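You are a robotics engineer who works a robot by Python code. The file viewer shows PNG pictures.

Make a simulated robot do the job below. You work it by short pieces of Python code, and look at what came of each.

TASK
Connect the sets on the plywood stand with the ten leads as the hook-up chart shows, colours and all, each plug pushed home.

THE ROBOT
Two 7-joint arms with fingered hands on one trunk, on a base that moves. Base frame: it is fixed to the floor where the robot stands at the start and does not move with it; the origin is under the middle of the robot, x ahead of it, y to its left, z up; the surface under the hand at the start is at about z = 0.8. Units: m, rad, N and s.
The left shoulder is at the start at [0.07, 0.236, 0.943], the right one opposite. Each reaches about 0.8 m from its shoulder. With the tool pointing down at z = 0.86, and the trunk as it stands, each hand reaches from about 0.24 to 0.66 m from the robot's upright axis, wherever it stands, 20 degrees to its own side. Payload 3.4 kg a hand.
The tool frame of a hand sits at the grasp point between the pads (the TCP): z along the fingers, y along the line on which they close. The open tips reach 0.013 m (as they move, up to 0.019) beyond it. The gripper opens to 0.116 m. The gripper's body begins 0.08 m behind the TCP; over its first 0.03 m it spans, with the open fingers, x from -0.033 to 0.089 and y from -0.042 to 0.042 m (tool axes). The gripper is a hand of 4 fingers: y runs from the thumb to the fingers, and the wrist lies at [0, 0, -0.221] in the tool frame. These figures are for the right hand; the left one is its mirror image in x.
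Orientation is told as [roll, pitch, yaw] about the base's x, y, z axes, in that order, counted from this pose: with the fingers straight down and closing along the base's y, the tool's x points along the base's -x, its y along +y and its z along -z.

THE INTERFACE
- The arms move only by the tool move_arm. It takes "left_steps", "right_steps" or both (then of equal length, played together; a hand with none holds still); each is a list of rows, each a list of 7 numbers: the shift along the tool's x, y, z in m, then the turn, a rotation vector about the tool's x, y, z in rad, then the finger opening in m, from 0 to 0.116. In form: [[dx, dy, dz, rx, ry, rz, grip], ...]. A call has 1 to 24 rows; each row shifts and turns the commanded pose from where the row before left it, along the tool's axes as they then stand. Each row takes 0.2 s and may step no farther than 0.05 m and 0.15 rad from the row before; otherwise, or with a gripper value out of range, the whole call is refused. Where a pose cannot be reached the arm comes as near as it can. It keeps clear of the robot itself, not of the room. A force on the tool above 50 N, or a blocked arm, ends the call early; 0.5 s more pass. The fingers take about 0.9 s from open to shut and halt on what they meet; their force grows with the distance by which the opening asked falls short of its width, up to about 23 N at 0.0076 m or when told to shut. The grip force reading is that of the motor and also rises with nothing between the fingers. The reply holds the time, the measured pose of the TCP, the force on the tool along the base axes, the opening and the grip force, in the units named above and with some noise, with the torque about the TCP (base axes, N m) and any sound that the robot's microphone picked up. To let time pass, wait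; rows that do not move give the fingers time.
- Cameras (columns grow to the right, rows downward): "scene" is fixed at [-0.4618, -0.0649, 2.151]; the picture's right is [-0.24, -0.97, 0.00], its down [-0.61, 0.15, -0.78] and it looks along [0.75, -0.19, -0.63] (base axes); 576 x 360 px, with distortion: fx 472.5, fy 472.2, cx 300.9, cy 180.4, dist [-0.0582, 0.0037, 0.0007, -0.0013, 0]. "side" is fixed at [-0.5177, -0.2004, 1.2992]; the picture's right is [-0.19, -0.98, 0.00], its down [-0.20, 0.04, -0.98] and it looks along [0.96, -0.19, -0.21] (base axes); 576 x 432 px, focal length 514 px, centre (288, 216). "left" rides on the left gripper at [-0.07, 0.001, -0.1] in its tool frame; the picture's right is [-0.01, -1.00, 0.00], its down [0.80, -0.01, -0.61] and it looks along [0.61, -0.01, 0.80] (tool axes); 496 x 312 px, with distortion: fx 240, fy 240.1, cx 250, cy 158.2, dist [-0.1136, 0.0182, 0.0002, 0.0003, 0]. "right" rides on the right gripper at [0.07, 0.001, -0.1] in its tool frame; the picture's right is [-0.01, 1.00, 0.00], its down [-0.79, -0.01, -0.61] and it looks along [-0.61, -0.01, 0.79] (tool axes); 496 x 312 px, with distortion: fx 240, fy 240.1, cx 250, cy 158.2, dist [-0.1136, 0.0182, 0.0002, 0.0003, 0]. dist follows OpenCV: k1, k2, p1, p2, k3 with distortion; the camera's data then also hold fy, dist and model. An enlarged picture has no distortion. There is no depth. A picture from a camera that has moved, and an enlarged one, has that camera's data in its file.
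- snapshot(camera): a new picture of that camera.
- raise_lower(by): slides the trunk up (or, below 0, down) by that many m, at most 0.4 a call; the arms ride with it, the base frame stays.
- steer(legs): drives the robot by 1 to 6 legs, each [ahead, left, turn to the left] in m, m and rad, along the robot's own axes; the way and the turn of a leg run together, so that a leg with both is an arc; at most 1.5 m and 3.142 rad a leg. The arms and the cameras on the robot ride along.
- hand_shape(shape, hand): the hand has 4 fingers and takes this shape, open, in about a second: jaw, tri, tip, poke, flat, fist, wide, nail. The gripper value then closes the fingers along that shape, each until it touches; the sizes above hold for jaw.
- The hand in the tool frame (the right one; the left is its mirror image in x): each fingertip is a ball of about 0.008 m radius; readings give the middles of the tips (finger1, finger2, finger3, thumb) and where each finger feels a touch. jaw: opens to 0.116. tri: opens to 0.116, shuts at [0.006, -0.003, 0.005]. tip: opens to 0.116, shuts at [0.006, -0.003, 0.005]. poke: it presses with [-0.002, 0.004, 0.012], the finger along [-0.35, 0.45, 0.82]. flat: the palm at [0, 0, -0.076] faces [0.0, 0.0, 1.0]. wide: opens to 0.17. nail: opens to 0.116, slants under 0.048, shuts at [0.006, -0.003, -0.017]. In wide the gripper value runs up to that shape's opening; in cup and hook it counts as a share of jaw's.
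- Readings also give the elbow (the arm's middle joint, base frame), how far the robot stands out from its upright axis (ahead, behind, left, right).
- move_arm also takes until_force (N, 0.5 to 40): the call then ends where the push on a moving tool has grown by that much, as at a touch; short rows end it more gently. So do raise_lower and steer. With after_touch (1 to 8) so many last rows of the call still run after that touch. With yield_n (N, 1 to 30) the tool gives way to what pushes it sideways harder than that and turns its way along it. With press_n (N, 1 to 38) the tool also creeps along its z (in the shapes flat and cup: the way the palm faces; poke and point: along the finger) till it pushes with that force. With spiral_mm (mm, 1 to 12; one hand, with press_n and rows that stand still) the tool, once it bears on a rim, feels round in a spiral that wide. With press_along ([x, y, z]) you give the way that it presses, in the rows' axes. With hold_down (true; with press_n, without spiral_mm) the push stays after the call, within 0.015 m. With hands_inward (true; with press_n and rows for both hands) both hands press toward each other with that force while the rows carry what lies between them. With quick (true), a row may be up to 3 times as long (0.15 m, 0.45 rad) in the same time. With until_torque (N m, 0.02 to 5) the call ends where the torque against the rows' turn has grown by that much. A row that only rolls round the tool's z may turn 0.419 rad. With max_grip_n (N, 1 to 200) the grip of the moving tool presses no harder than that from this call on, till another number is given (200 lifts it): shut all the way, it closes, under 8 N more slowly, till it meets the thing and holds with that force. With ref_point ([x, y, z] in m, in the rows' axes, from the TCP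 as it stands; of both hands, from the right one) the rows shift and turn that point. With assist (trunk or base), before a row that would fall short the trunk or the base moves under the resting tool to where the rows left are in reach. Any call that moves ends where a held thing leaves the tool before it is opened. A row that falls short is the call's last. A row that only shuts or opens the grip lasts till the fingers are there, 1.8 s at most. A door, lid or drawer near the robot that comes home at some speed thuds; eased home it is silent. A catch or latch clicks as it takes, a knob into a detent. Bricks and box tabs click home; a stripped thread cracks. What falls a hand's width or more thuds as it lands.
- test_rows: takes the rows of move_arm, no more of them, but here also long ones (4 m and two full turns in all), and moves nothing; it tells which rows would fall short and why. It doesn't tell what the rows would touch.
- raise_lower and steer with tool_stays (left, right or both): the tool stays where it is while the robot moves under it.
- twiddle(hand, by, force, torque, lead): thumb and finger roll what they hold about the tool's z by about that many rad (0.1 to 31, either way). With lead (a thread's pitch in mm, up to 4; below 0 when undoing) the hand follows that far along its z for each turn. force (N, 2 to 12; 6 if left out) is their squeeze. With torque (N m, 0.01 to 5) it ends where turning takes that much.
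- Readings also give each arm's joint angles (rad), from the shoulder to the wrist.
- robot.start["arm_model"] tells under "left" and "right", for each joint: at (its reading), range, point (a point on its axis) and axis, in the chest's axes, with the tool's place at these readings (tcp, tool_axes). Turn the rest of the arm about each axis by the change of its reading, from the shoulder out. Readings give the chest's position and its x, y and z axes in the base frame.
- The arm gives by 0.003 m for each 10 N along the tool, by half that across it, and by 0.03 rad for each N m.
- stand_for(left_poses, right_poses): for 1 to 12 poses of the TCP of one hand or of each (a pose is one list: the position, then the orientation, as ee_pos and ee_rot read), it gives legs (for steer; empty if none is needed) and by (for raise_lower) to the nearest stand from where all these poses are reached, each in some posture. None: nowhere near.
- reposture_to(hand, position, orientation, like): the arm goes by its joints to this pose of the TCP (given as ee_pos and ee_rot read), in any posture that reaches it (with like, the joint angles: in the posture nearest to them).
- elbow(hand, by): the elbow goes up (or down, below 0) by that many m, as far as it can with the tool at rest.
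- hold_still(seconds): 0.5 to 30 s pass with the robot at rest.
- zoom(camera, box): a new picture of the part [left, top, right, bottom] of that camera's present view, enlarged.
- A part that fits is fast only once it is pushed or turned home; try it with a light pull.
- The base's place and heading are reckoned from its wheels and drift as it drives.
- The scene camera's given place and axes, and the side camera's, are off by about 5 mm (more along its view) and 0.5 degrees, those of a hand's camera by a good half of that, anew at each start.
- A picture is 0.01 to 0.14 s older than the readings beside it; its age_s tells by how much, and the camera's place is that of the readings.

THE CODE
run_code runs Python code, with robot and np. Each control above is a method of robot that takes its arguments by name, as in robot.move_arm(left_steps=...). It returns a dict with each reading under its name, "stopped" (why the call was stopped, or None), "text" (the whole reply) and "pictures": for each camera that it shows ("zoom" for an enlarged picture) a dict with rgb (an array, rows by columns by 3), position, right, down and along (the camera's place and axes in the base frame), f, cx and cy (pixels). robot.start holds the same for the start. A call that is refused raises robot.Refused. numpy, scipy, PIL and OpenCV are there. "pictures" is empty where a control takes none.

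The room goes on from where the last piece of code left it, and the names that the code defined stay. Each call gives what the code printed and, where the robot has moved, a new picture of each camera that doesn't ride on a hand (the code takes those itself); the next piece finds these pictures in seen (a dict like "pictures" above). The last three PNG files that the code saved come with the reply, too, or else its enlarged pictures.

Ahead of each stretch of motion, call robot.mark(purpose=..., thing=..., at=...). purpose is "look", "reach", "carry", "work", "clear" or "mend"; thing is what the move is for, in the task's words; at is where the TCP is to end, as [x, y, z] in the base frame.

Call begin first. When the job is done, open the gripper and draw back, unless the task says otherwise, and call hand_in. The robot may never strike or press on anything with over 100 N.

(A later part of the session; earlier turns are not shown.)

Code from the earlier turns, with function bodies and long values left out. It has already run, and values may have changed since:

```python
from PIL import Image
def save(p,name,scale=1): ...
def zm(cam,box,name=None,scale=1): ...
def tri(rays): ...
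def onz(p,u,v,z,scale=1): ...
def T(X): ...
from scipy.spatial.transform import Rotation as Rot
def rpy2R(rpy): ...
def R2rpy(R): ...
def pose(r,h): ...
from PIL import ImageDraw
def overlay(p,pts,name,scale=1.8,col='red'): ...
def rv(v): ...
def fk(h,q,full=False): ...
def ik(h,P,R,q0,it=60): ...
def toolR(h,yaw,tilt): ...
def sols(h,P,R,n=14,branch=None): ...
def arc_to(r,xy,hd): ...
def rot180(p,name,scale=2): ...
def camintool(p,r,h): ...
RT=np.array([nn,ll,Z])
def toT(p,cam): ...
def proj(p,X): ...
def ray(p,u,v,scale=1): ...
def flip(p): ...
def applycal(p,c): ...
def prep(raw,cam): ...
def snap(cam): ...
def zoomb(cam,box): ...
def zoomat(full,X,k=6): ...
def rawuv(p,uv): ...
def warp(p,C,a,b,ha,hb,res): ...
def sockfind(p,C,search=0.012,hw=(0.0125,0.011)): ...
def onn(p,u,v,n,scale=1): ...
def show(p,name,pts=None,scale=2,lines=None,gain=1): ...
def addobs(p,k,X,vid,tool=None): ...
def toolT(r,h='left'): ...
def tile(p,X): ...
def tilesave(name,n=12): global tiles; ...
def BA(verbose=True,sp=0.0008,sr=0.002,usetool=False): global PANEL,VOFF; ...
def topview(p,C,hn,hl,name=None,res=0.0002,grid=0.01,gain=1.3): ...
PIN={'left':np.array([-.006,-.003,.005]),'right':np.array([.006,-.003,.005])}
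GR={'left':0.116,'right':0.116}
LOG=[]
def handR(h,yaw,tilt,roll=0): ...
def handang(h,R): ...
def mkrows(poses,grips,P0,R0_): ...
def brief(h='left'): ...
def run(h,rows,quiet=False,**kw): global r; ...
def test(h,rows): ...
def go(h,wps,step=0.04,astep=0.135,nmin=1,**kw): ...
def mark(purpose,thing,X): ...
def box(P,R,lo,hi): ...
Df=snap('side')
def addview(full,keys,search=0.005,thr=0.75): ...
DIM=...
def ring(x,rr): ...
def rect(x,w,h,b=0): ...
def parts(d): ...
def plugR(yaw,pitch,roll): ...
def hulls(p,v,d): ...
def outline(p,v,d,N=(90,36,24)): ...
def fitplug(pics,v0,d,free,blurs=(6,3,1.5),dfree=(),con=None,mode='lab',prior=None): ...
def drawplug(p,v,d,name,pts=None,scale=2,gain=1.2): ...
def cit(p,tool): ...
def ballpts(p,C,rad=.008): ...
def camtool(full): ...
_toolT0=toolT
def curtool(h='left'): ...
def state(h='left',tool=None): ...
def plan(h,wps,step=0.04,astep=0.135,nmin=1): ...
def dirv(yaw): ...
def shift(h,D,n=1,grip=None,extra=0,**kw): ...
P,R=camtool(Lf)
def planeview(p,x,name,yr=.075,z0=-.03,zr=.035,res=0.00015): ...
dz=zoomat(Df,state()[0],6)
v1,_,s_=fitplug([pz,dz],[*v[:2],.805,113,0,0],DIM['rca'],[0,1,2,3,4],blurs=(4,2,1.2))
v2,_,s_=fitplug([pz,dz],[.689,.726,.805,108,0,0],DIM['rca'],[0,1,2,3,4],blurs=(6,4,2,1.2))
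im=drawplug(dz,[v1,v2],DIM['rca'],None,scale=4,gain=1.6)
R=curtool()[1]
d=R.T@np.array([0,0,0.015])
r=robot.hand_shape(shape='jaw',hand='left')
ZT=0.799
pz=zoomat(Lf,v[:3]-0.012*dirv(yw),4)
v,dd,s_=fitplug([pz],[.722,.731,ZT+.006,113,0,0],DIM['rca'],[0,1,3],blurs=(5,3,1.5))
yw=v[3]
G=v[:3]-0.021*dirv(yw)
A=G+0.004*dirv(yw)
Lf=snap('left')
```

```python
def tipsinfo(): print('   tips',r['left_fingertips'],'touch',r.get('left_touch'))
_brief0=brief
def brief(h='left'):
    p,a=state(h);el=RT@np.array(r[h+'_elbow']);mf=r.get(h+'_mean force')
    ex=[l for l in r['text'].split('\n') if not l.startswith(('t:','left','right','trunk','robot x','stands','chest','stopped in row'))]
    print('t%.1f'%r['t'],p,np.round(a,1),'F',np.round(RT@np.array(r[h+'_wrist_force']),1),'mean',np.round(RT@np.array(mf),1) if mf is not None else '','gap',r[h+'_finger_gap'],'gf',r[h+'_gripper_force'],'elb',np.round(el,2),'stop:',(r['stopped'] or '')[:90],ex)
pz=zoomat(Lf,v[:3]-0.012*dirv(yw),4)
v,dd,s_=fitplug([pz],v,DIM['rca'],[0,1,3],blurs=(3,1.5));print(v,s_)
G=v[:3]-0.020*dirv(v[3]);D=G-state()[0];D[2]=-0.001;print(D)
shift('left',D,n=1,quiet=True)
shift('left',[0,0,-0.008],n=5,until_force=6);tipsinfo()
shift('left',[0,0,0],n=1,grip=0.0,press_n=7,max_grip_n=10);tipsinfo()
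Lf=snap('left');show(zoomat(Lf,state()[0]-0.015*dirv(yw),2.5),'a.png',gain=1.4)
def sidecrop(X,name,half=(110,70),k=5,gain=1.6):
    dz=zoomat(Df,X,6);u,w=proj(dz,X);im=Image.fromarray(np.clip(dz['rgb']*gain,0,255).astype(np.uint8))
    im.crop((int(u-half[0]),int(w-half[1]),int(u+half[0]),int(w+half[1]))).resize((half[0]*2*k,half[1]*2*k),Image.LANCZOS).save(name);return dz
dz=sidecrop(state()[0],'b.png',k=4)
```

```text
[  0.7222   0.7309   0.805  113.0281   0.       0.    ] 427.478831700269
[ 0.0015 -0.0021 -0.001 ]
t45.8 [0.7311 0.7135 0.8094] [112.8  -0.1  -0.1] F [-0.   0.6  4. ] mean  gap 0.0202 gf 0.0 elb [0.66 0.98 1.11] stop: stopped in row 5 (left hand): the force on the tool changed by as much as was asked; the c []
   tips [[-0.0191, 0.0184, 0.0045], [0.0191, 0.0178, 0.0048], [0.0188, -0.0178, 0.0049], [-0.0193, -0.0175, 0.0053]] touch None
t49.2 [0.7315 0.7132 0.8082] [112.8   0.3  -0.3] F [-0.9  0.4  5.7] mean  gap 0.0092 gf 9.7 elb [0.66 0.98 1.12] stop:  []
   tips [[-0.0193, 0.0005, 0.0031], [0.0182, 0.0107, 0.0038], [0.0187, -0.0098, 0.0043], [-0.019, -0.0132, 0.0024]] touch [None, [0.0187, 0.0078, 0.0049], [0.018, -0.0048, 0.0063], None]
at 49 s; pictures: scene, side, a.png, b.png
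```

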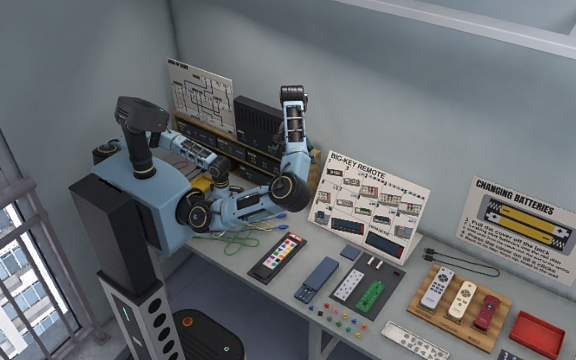

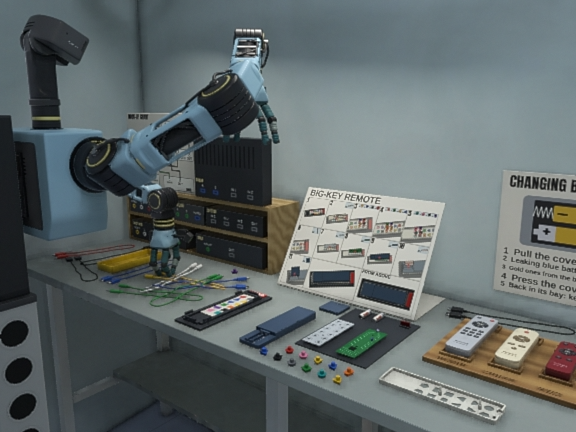

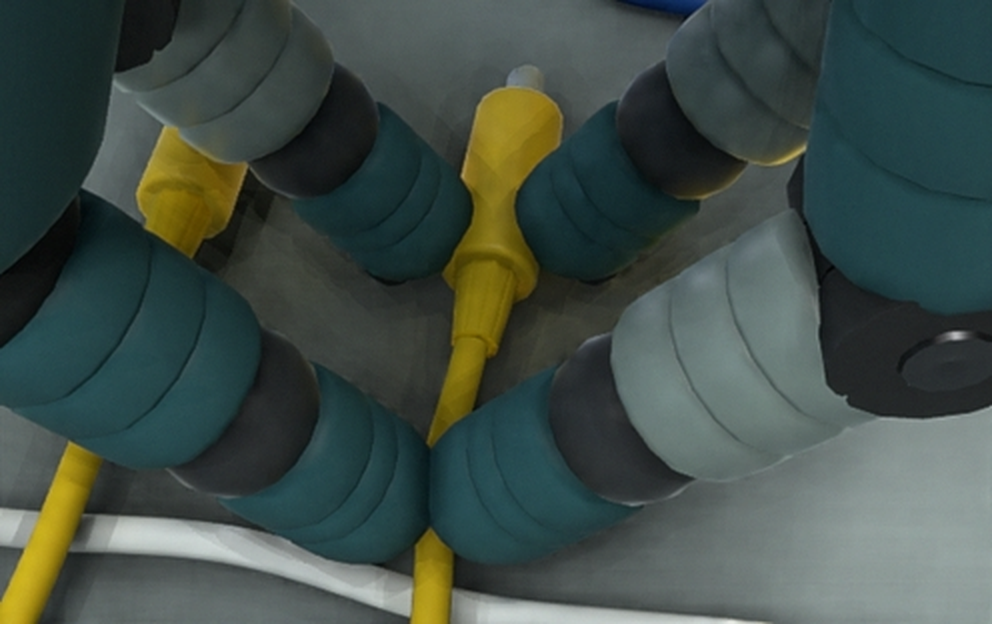

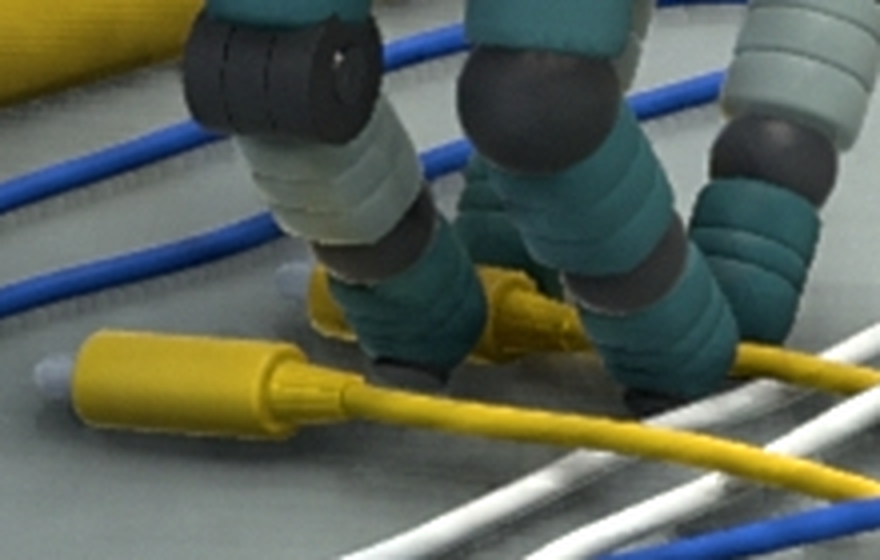

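```python
mark('carry','yellow lead plug',[G[0],G[1],0.83])
shift('left',[0,0,0.02],n=5);tipsinfo()
Lf=snap('left');show(zoomat(Lf,state()[0]-0.015*dirv(yw),2.5),'a.png',gain=1.4)
dz=sidecrop(state()[0],'b.png',k=4)
```

```text
t51.7 [0.7305 0.7145 0.8257] [112.8   0.2  -0.2] F [-0.5  0.3  0.1] mean  gap 0.006 gf 8.4 elb [0.66 0.98 1.12] stop:  []
   tips [[-0.019, 0.0012, 0.0037], [0.0193, 0.0067, 0.0025], [0.0196, -0.0053, 0.0029], [-0.0193, -0.0133, 0.0035]] touch None
at 52 s; pictures: scene, side, a.png, b.png
```

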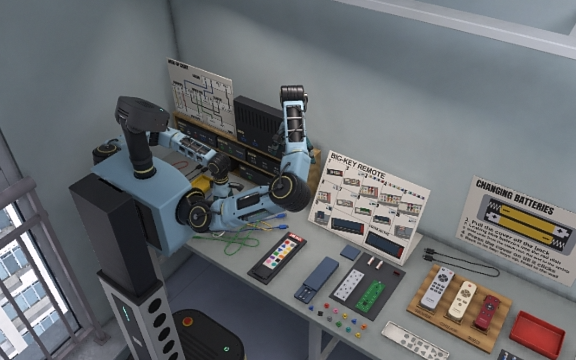

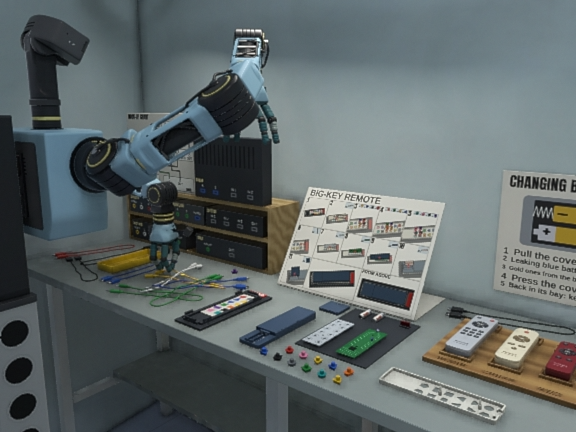

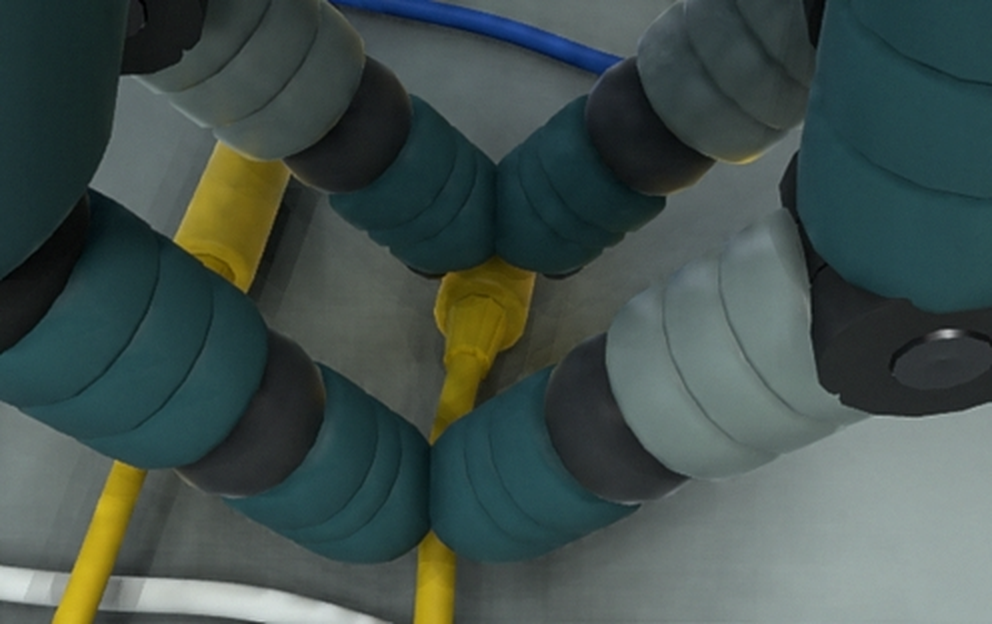

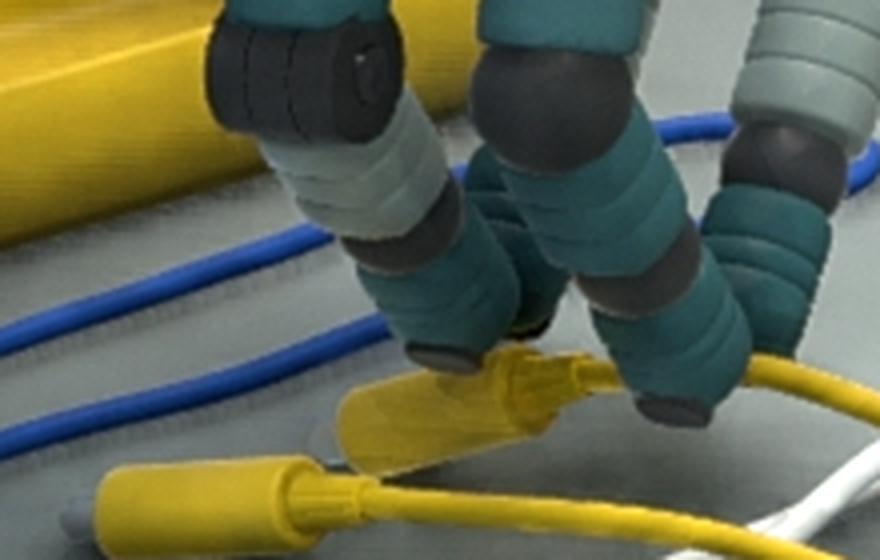

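```python
z0=zoomat(Lf,state()[0]-0.02*dirv(yw),3.5);show(z0,'a.png',gain=1.8)
r=robot.hold_still(seconds=3);brief();tipsinfo()
Lf=snap('left');z1=zoomat(Lf,state()[0]-0.02*dirv(yw),3.5);show(z1,'b.png',gain=1.8)
dz=sidecrop(state()[0]-0.02*dirv(yw),'c.png',half=(90,55),k=5)
```

```text
t54.8 [0.7305 0.7145 0.8257] [112.9   0.2  -0.2] F [-0.3 -0.4 -0.1] mean [ 0.  -0.1 -0. ] gap 0.0051 gf 8.8 elb [0.66 0.98 1.12] stop:  []
   tips [[-0.0187, 0.0, 0.0043], [0.0193, 0.0067, 0.0025], [0.0196, -0.0053, 0.0029], [-0.0193, -0.0133, 0.0035]] touch None
at 55 s; pictures: scene, side, a.png, b.png, c.png
```

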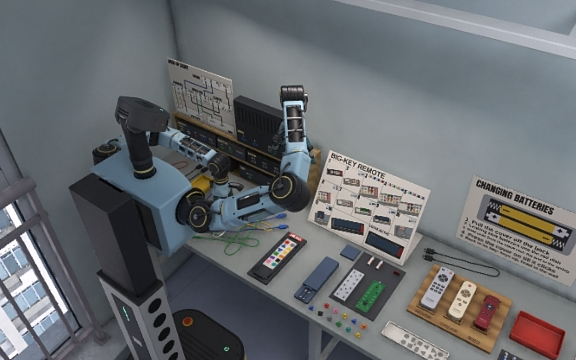

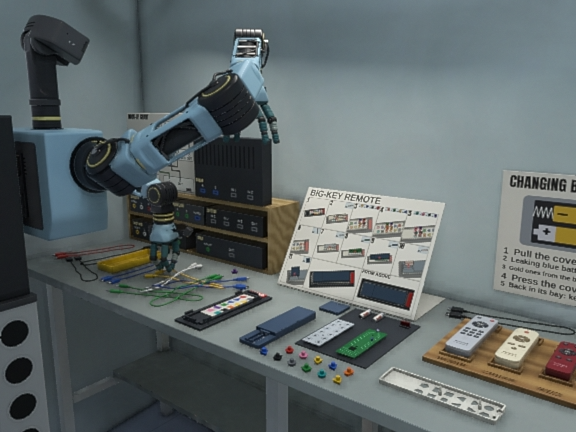

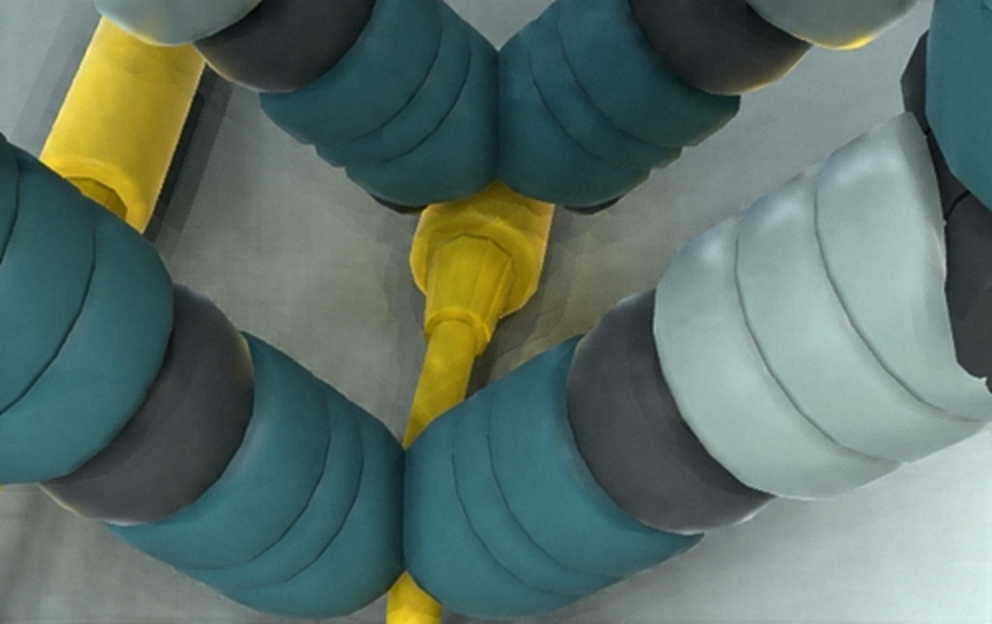

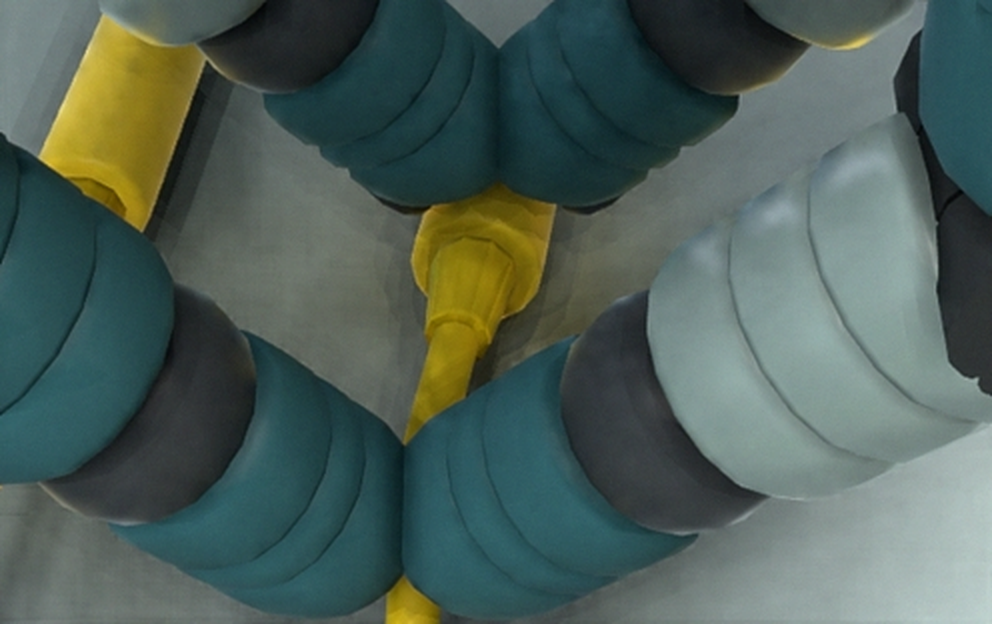

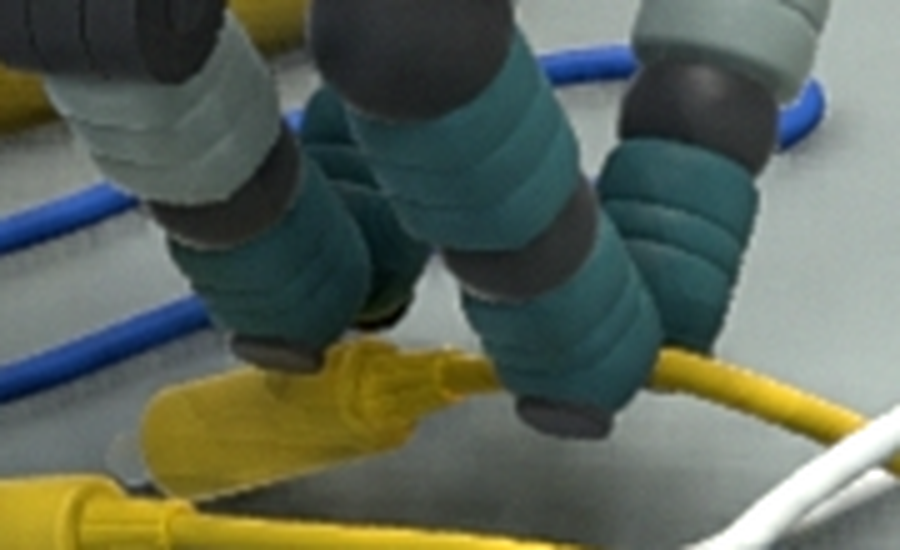

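```python
p0,a0=state();dv=dirv(a0[0]);rt=np.array([dv[1],-dv[0],0])
E=p0+0.019*dv+0.016*rt
mark('mend','yellow lead plug',[E[0],E[1],0.815])
go('left',[[*(p0+0.012*dv+0.011*rt)[:2],p0[2],a0[0],0,0,0],[E[0],E[1],0.8165,a0[0],0,0,0]],step=0.01)
R=curtool()[1];d=R.T@np.array([0,0,0.011])
run('left',[[0,0,0,0,0,0,0.016],[*map(float,d*0.6),0,0,0,0.022],[*map(float,d),0,0,0,0.024],[*map(float,d),0,0,0,0.03]],quiet=True)
r=robot.hand_shape(shape='nail',hand='left');GR['left']=0.116
PIN['left']=np.array([.019,0,-.017]);PIN['right']=np.array([-.019,0,-.017]);brief()
Lf=snap('left');show(Lf,'a.png')
pz=zoomat(Lf,E+[0,0,-.02],4)
v,dd,s_=fitplug([pz],[*(v[:3]+0.017*dv+0.016*rt),107,0,0],DIM['rca'],[0,1,3],blurs=(12,6,3,1.5));print(v,s_)
drawplug(pz,v,dd,'b.png')
```

```text
t56.0 [0.7366 0.7366 0.8162] [112.8   0.    0.3] F [-0.2 -1.8  2.5] mean  gap 0.0041 gf 4.9 elb [0.66 1.   1.12] stop:  []
t59.0 [0.7366 0.7392 0.8658] [112.9   0.    0.3] F [ 0.6  0.3 -0.4] mean  gap 0.1156 gf 0.0 elb [0.65 1.   1.13] stop:  []
[  0.7316   0.758    0.805  103.1883   0.       0.    ] 397.7008830982119
at 59 s; pictures: scene, side, a.png, b.png
```

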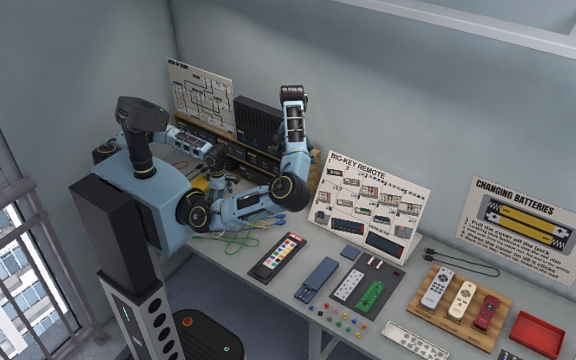

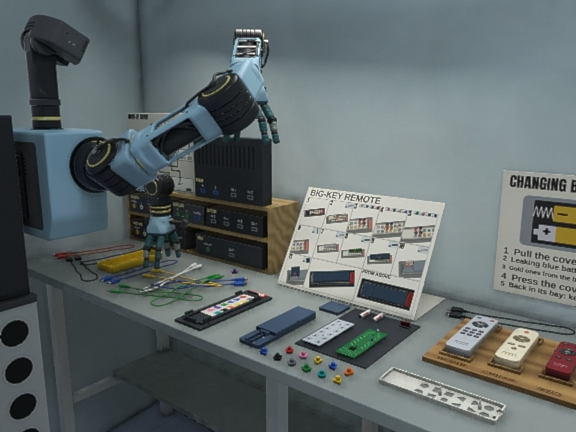

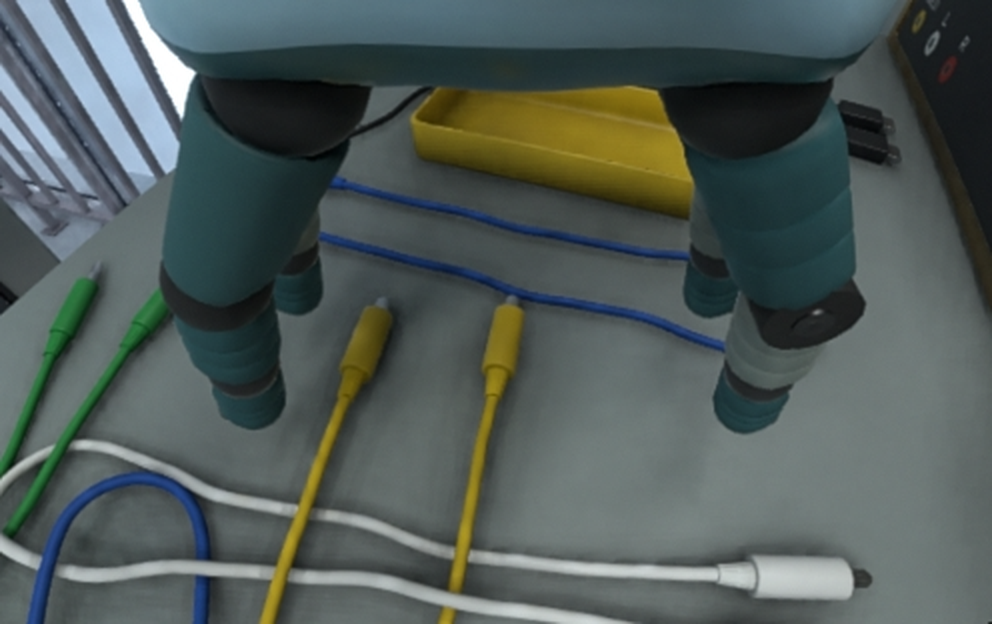

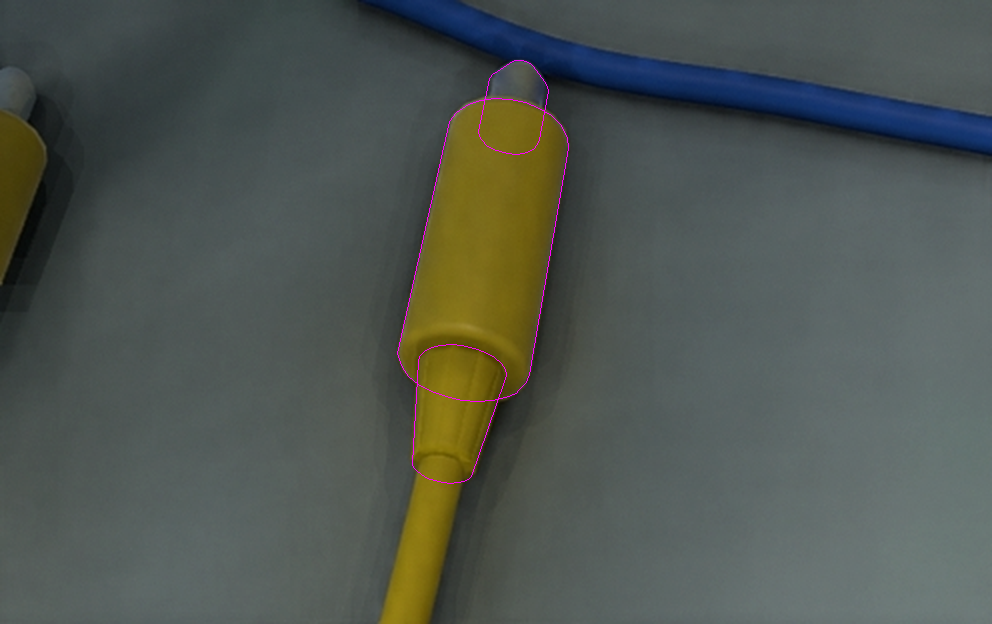

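```python
yw=v[3];G=v[:3]-0.0325*dirv(yw)
mark('reach','yellow lead plug',[G[0],G[1],ZT-.008])
go('left',[[G[0],G[1],ZT+0.035,yw,0,0,.03],[G[0],G[1],ZT+0.013,yw,0,0,.016]],step=0.012,nmin=6)
shift('left',[0,0,-0.009],n=5,until_force=3.5);tipsinfo()
Lf=snap('left');show(zoomat(Lf,state()[0]-0.012*dirv(yw),2.5),'a.png',gain=1.4)
shift('left',[0,0,0],n=1,grip=0.0,press_n=3,max_grip_n=5);tipsinfo()
Lf=snap('left');show(zoomat(Lf,state()[0]-0.012*dirv(yw),2.5),'b.png',gain=1.4)
dz=sidecrop(state()[0],'c.png',half=(90,55),k=5)
```

```text
t60.9 [0.7392 0.7245 0.8118] [103.2   0.1   0.1] F [-1.   0.5  0. ] mean  gap 0.0176 gf 0.1 elb [0.66 0.99 1.11] stop:  []
t62.4 [0.7409 0.7238 0.807 ] [103.1  -0.1  -0. ] F [ 0.1 -0.1  1.1] mean  gap 0.0159 gf 0.1 elb [0.66 0.98 1.11] stop: stopped in row 5 (left hand): the force on the tool changed by as much as was asked; the c []
   tips [[-0.0191, 0.0155, -0.0183], [0.019, 0.0149, -0.0177], [0.0189, -0.0165, -0.0177], [-0.0188, -0.0166, -0.0182]] touch [None, None, None, [-0.02, -0.0125, -0.0079]]
t63.6 [0.7412 0.7238 0.8069] [103.1  -0.1  -0.1] F [0.6 0.8 3.7] mean  gap 0.0011 gf 5.1 elb [0.66 0.98 1.11] stop:  []
   tips [[-0.0188, 0.0089, -0.0176], [0.0187, 0.0091, -0.0175], [0.0187, -0.0103, -0.018], [-0.0193, -0.0074, -0.0169]] touch [[-0.0196, 0.0061, -0.0091], [0.019, 0.0029, -0.0159], [0.0193, -0.0044, -0.0159], [-0.02, -0.0046, -0.0095]]
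at 64 s; pictures: scene, side, a.png, b.png, c.png
```

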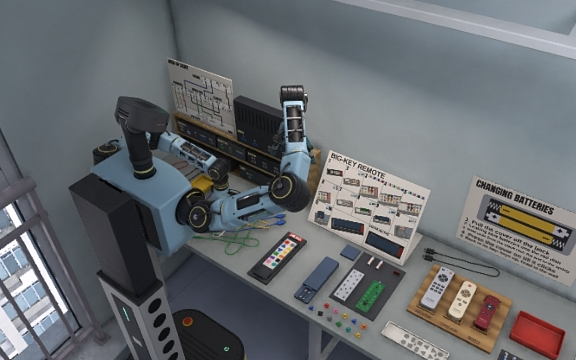

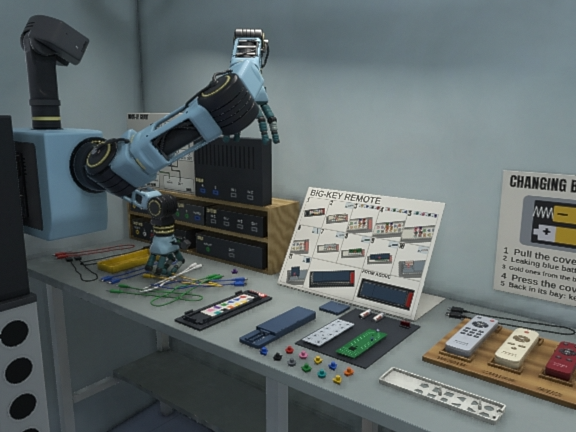

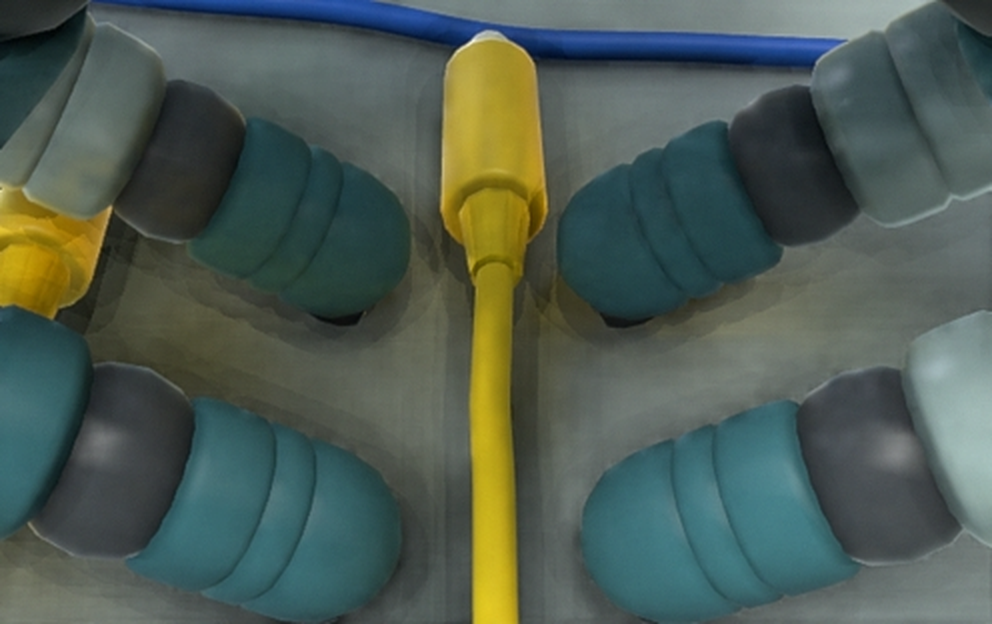

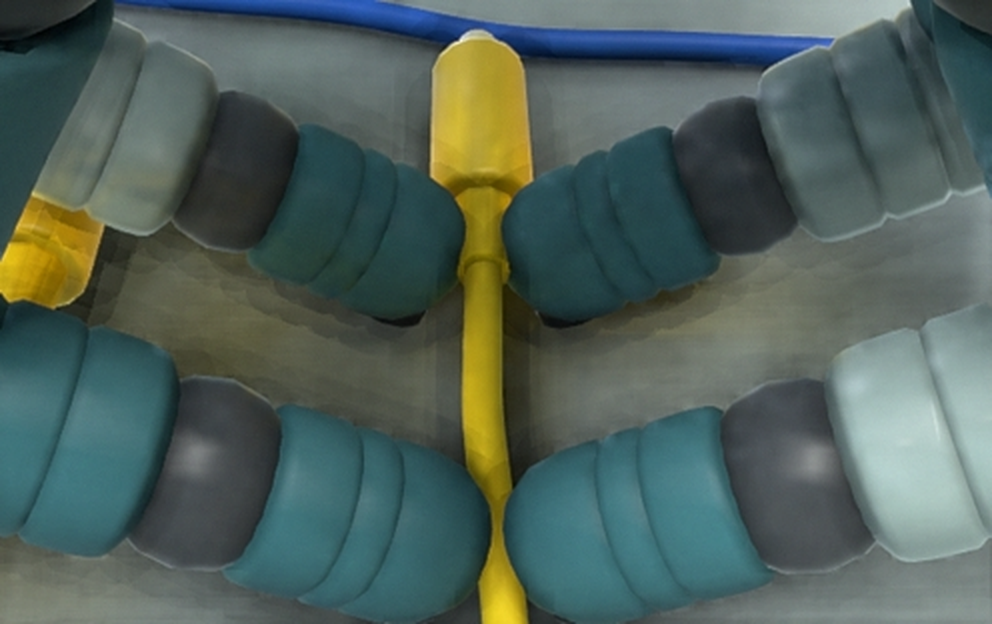

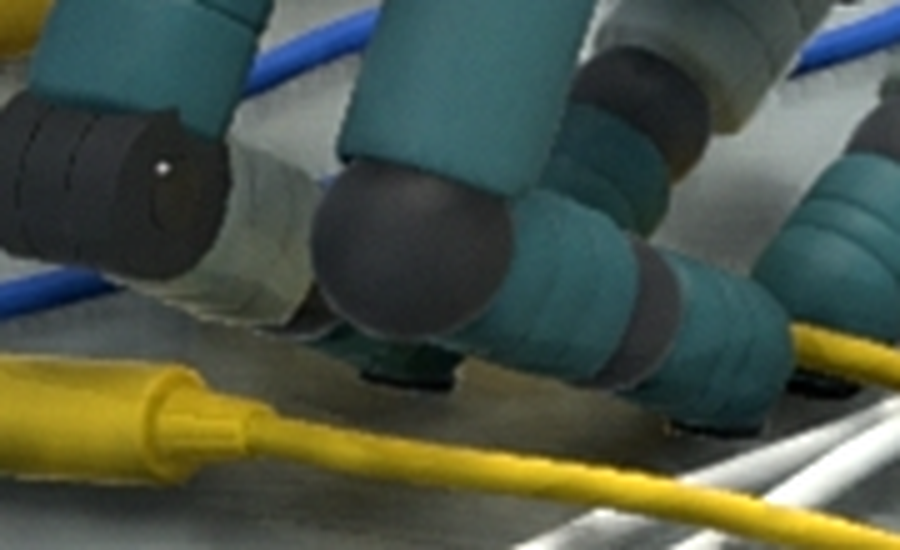

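```python
mark('carry','yellow lead plug',[G[0],G[1],0.82])
shift('left',[0,0,0.03],n=5);tipsinfo()
Lf=snap('left');show(zoomat(Lf,state()[0]-0.005*dirv(yw),2.5),'a.png',gain=1.4)
dz=sidecrop(state()[0],'b.png',half=(110,70),k=4)
```

```text
t65.0 [0.7414 0.7241 0.8362] [103.2  -0.   -0. ] F [-0.9 -0.3 -0.7] mean  gap 0.0003 gf 5.0 elb [0.66 0.99 1.12] stop:  []
   tips [[-0.0192, 0.0091, -0.0173], [0.0191, 0.0089, -0.0171], [0.0196, -0.0097, -0.0168], [-0.0188, -0.007, -0.0167]] touch [None, [0.0189, 0.0024, -0.0165], [0.0189, -0.0038, -0.017], None]
at 65 s; pictures: scene, side, a.png, b.png
```

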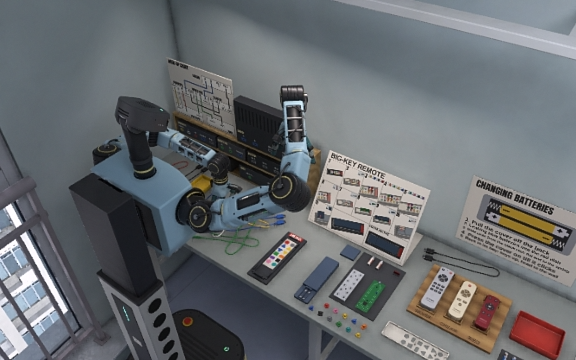

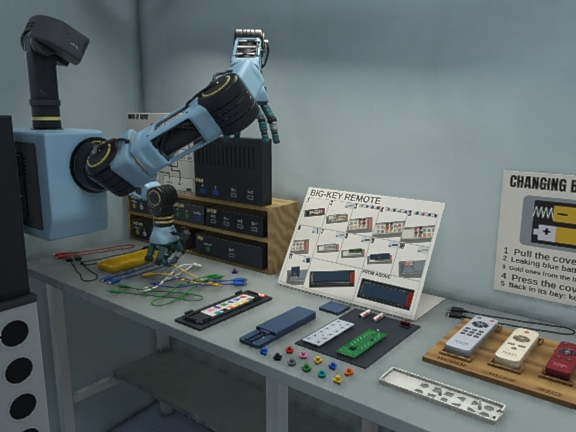

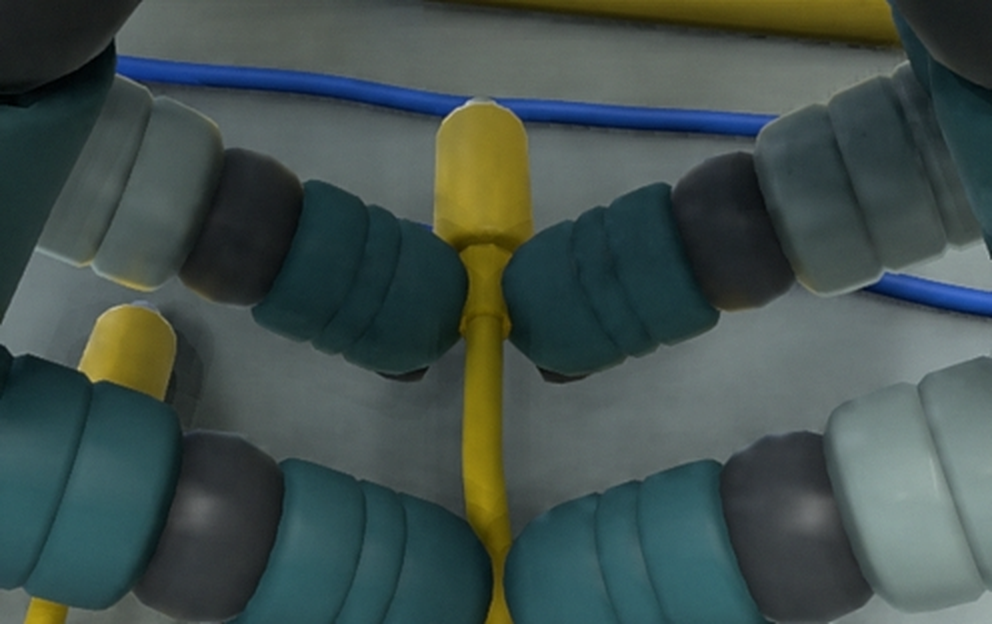

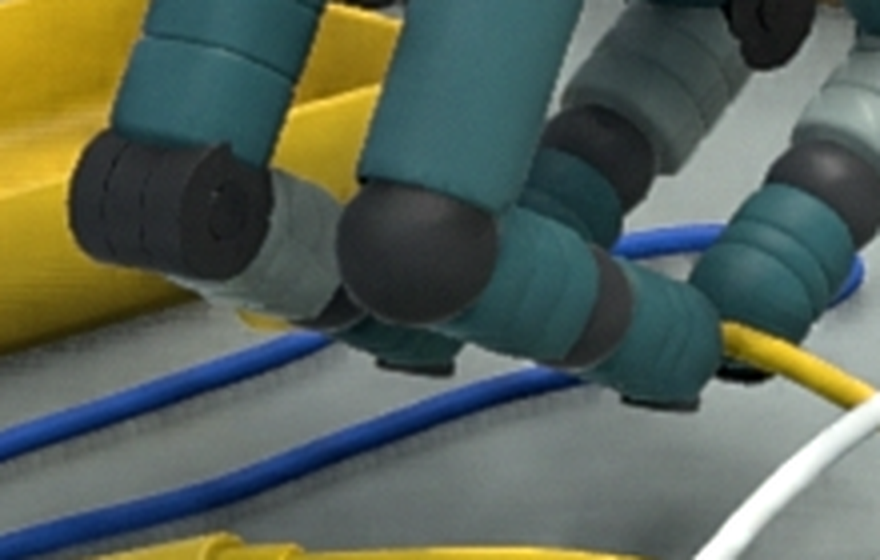

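```python
def inhand(kind,guess=None,name='a.png',full=None,dz_=0.0,blurs=(5,3,1.5),free=None,h='left'):
    """plug pose in the hand: its axis is tied to the height of the pinch"""
    full=full or snap(h);P,R=camtool(full);p,a=state(h,(P,R));d=DIM[kind]
    g=guess if guess is not None else dict(front=p+R[:,0]*(d['L']+.0065),R=R@np.diag([1,-1,-1]))
    if guess is not None: g=dict(front=P+R@guess['front'],R=R@guess['R'])
    e=Rot.from_matrix(g['R']).as_euler('ZYX',degrees=True);v0=np.r_[g['front'],e[0],-e[1],e[2]]
    tips=np.array(r[h+'_fingertips']);tz=tips[1:3,2].mean()
    def con(v,dd):
        ax=plugR(*v[3:6])[:,0];ft=R.T@(v[:3]-P);at=R.T@ax;s=(PIN[h][0]-ft[0])/at[0];zz=ft[2]+s*at[2]
        los=R.T@(v[:3]-full['position']);los/=np.linalg.norm(los)
        v=v.copy();v[:3]+=R@los*((tz+dz_-zz)/los[2]);return v
    pz=zoomat(full,v0[:3]-0.014*g['R'][:,0],4.5)
    v,_,s_=fitplug([pz],v0,d,free or ([0,1,3,4] if 'r' in d else [0,1,3,4,5]),blurs=blurs,con=con)
    H=dict(front=R.T@(v[:3]-P),R=R.T@plugR(*v[3:6]),kind=kind);e=Rot.from_matrix(np.diag([1,-1,-1])@H['R']).as_euler('ZYX',degrees=True)
    print('in hand: front',np.round((H['front']-PIN[h])*1000,1),'yaw,pitch,roll',np.round(e*[1,-1,1],1),'score',round(s_))
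    if name: drawplug(pz,v,d,name,gain=1.4)
    return H
H=inhand('rca',dz_=0.0005)
mark('carry','yellow lead plug',[0.81,0.81,0.93])
go('left',[[0.76,0.745,0.885,95,0,0,0],[0.81,0.81,0.93,65,0,0,0]],step=0.022,max_grip_n=12);tipsinfo()
H=inhand('rca',H,'b.png',dz_=0.0005)
show(zoomb('side',[90,215,270,330]),'c.png',scale=1.9,gain=1.3)
```

```text
in hand: front [30.7 -0.6 -0.3] yaw,pitch,roll [-0.1  1.6  0. ] score 152
t67.3 [0.8093 0.8091 0.9306] [64.9 -0.1 -0.1] F [ 0.5  0.1 -0.3] mean  gap 0.0 gf 11.3 elb [0.63 1.05 1.17] stop:  []
   tips [[-0.0188, 0.0076, -0.018], [0.019, 0.0079, -0.0175], [0.0196, -0.0097, -0.0168], [-0.0195, -0.0075, -0.0181]] touch [None, [0.0188, 0.0032, -0.0168], [0.0189, -0.004, -0.0172], None]
in hand: front [31.3 -0.8  0.1] yaw,pitch,roll [ 0.6  0.4 -0. ] score 160
at 68 s; pictures: scene, side, a.png, b.png, c.png
```

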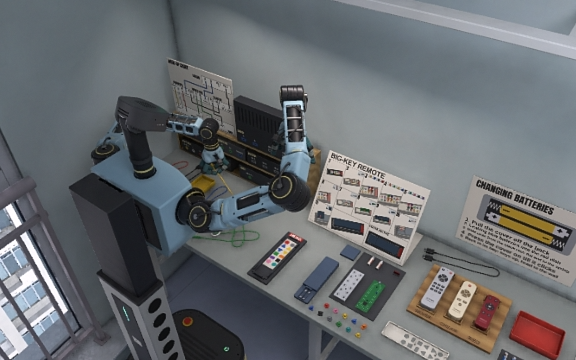

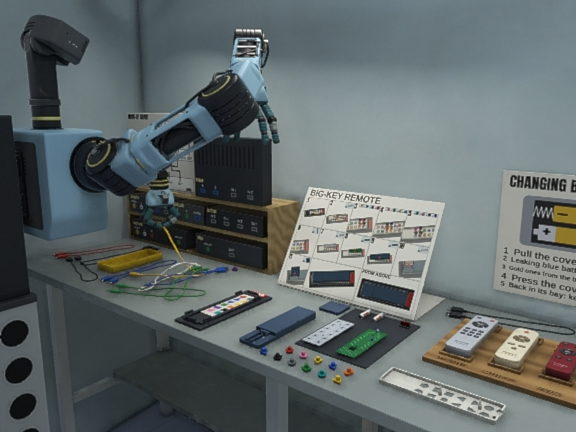

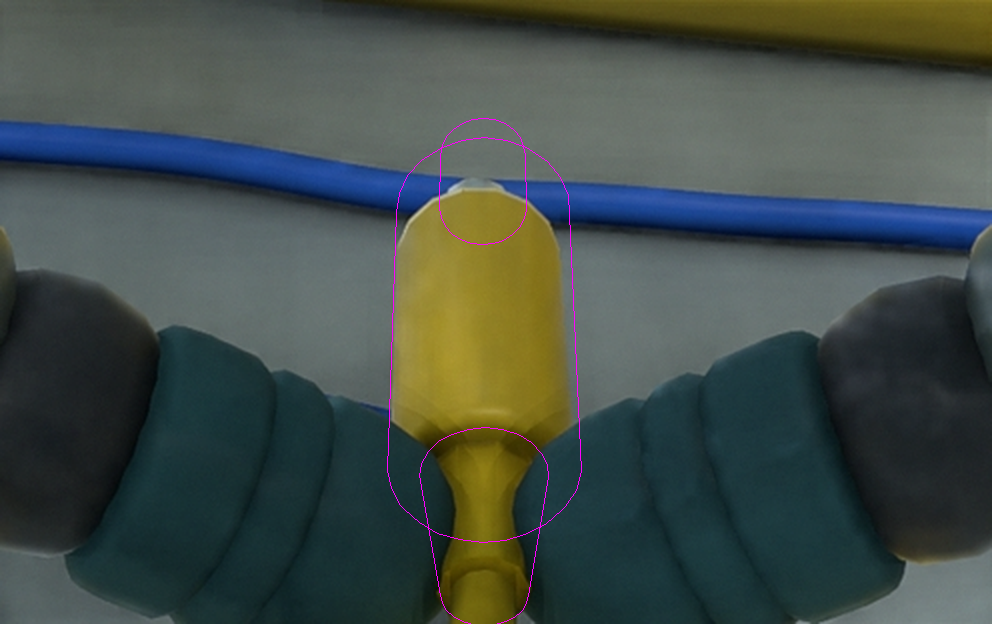

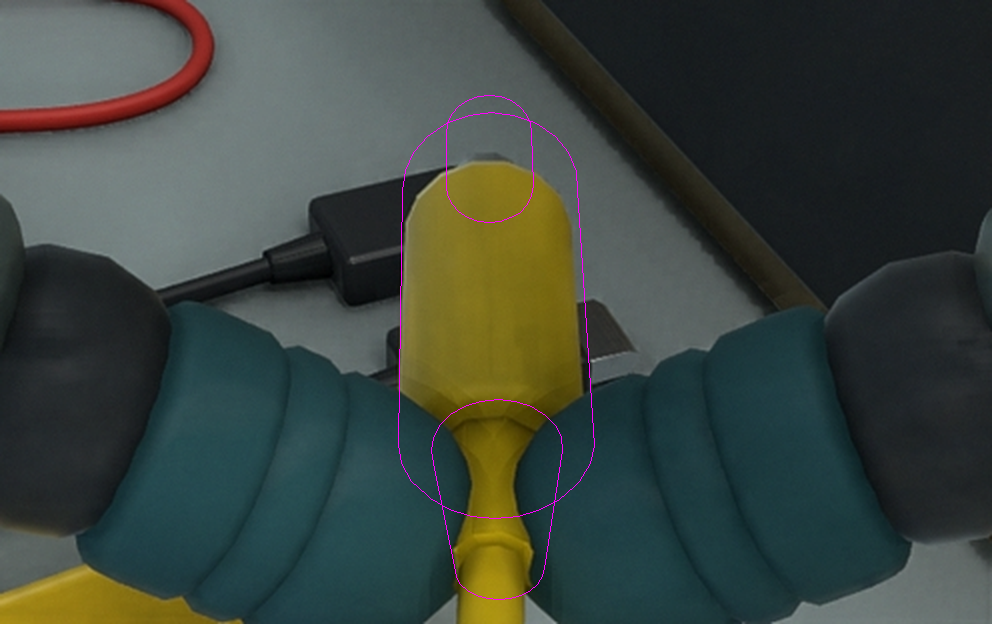

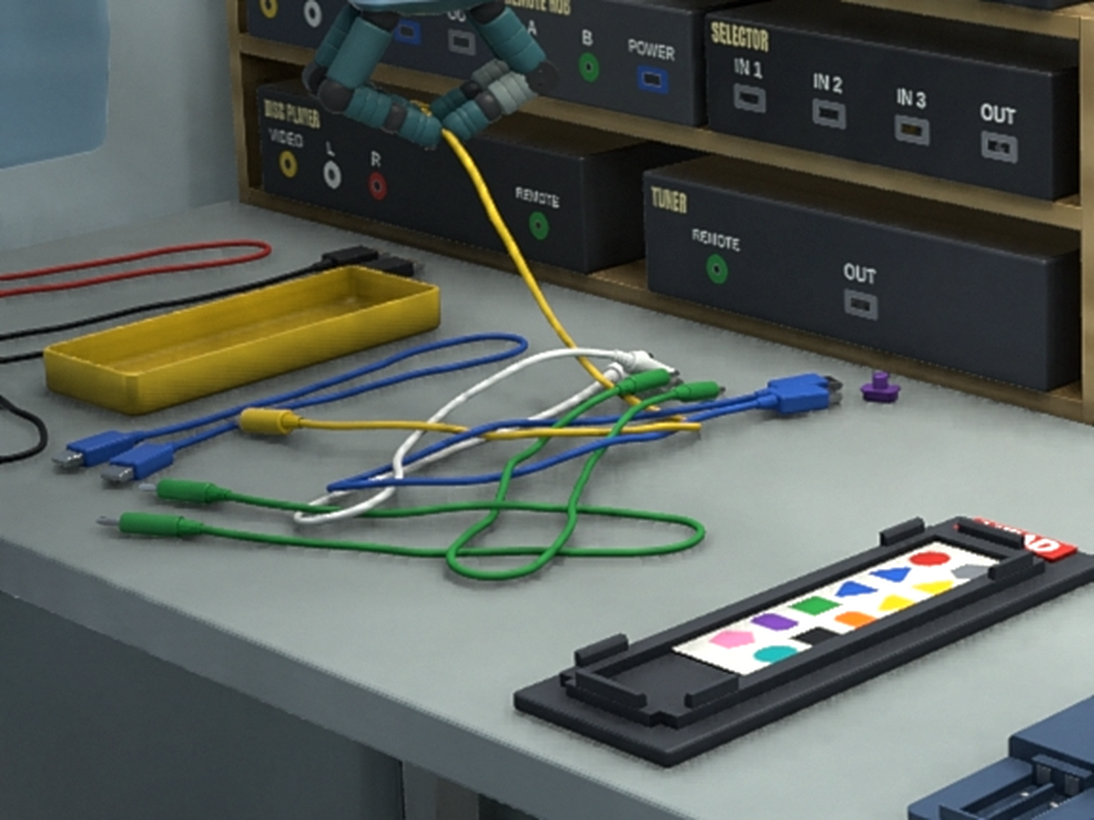

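```python
Rf=snap('right');Rz3=zoomat(Rf,np.array([.79,.63,.8]),2.5);show(Rz3,'a.png',gain=1.2)
topview(Rz3,[.80,.64,.803],.13,.2,'b.png',res=0.0004,grid=0.05,gain=1.2)
show(zoomb('scene',[160,180,290,262]),'c.png',scale=1.8,gain=1.2)
```

```text
at 68 s; pictures: a.png, b.png, c.png
```

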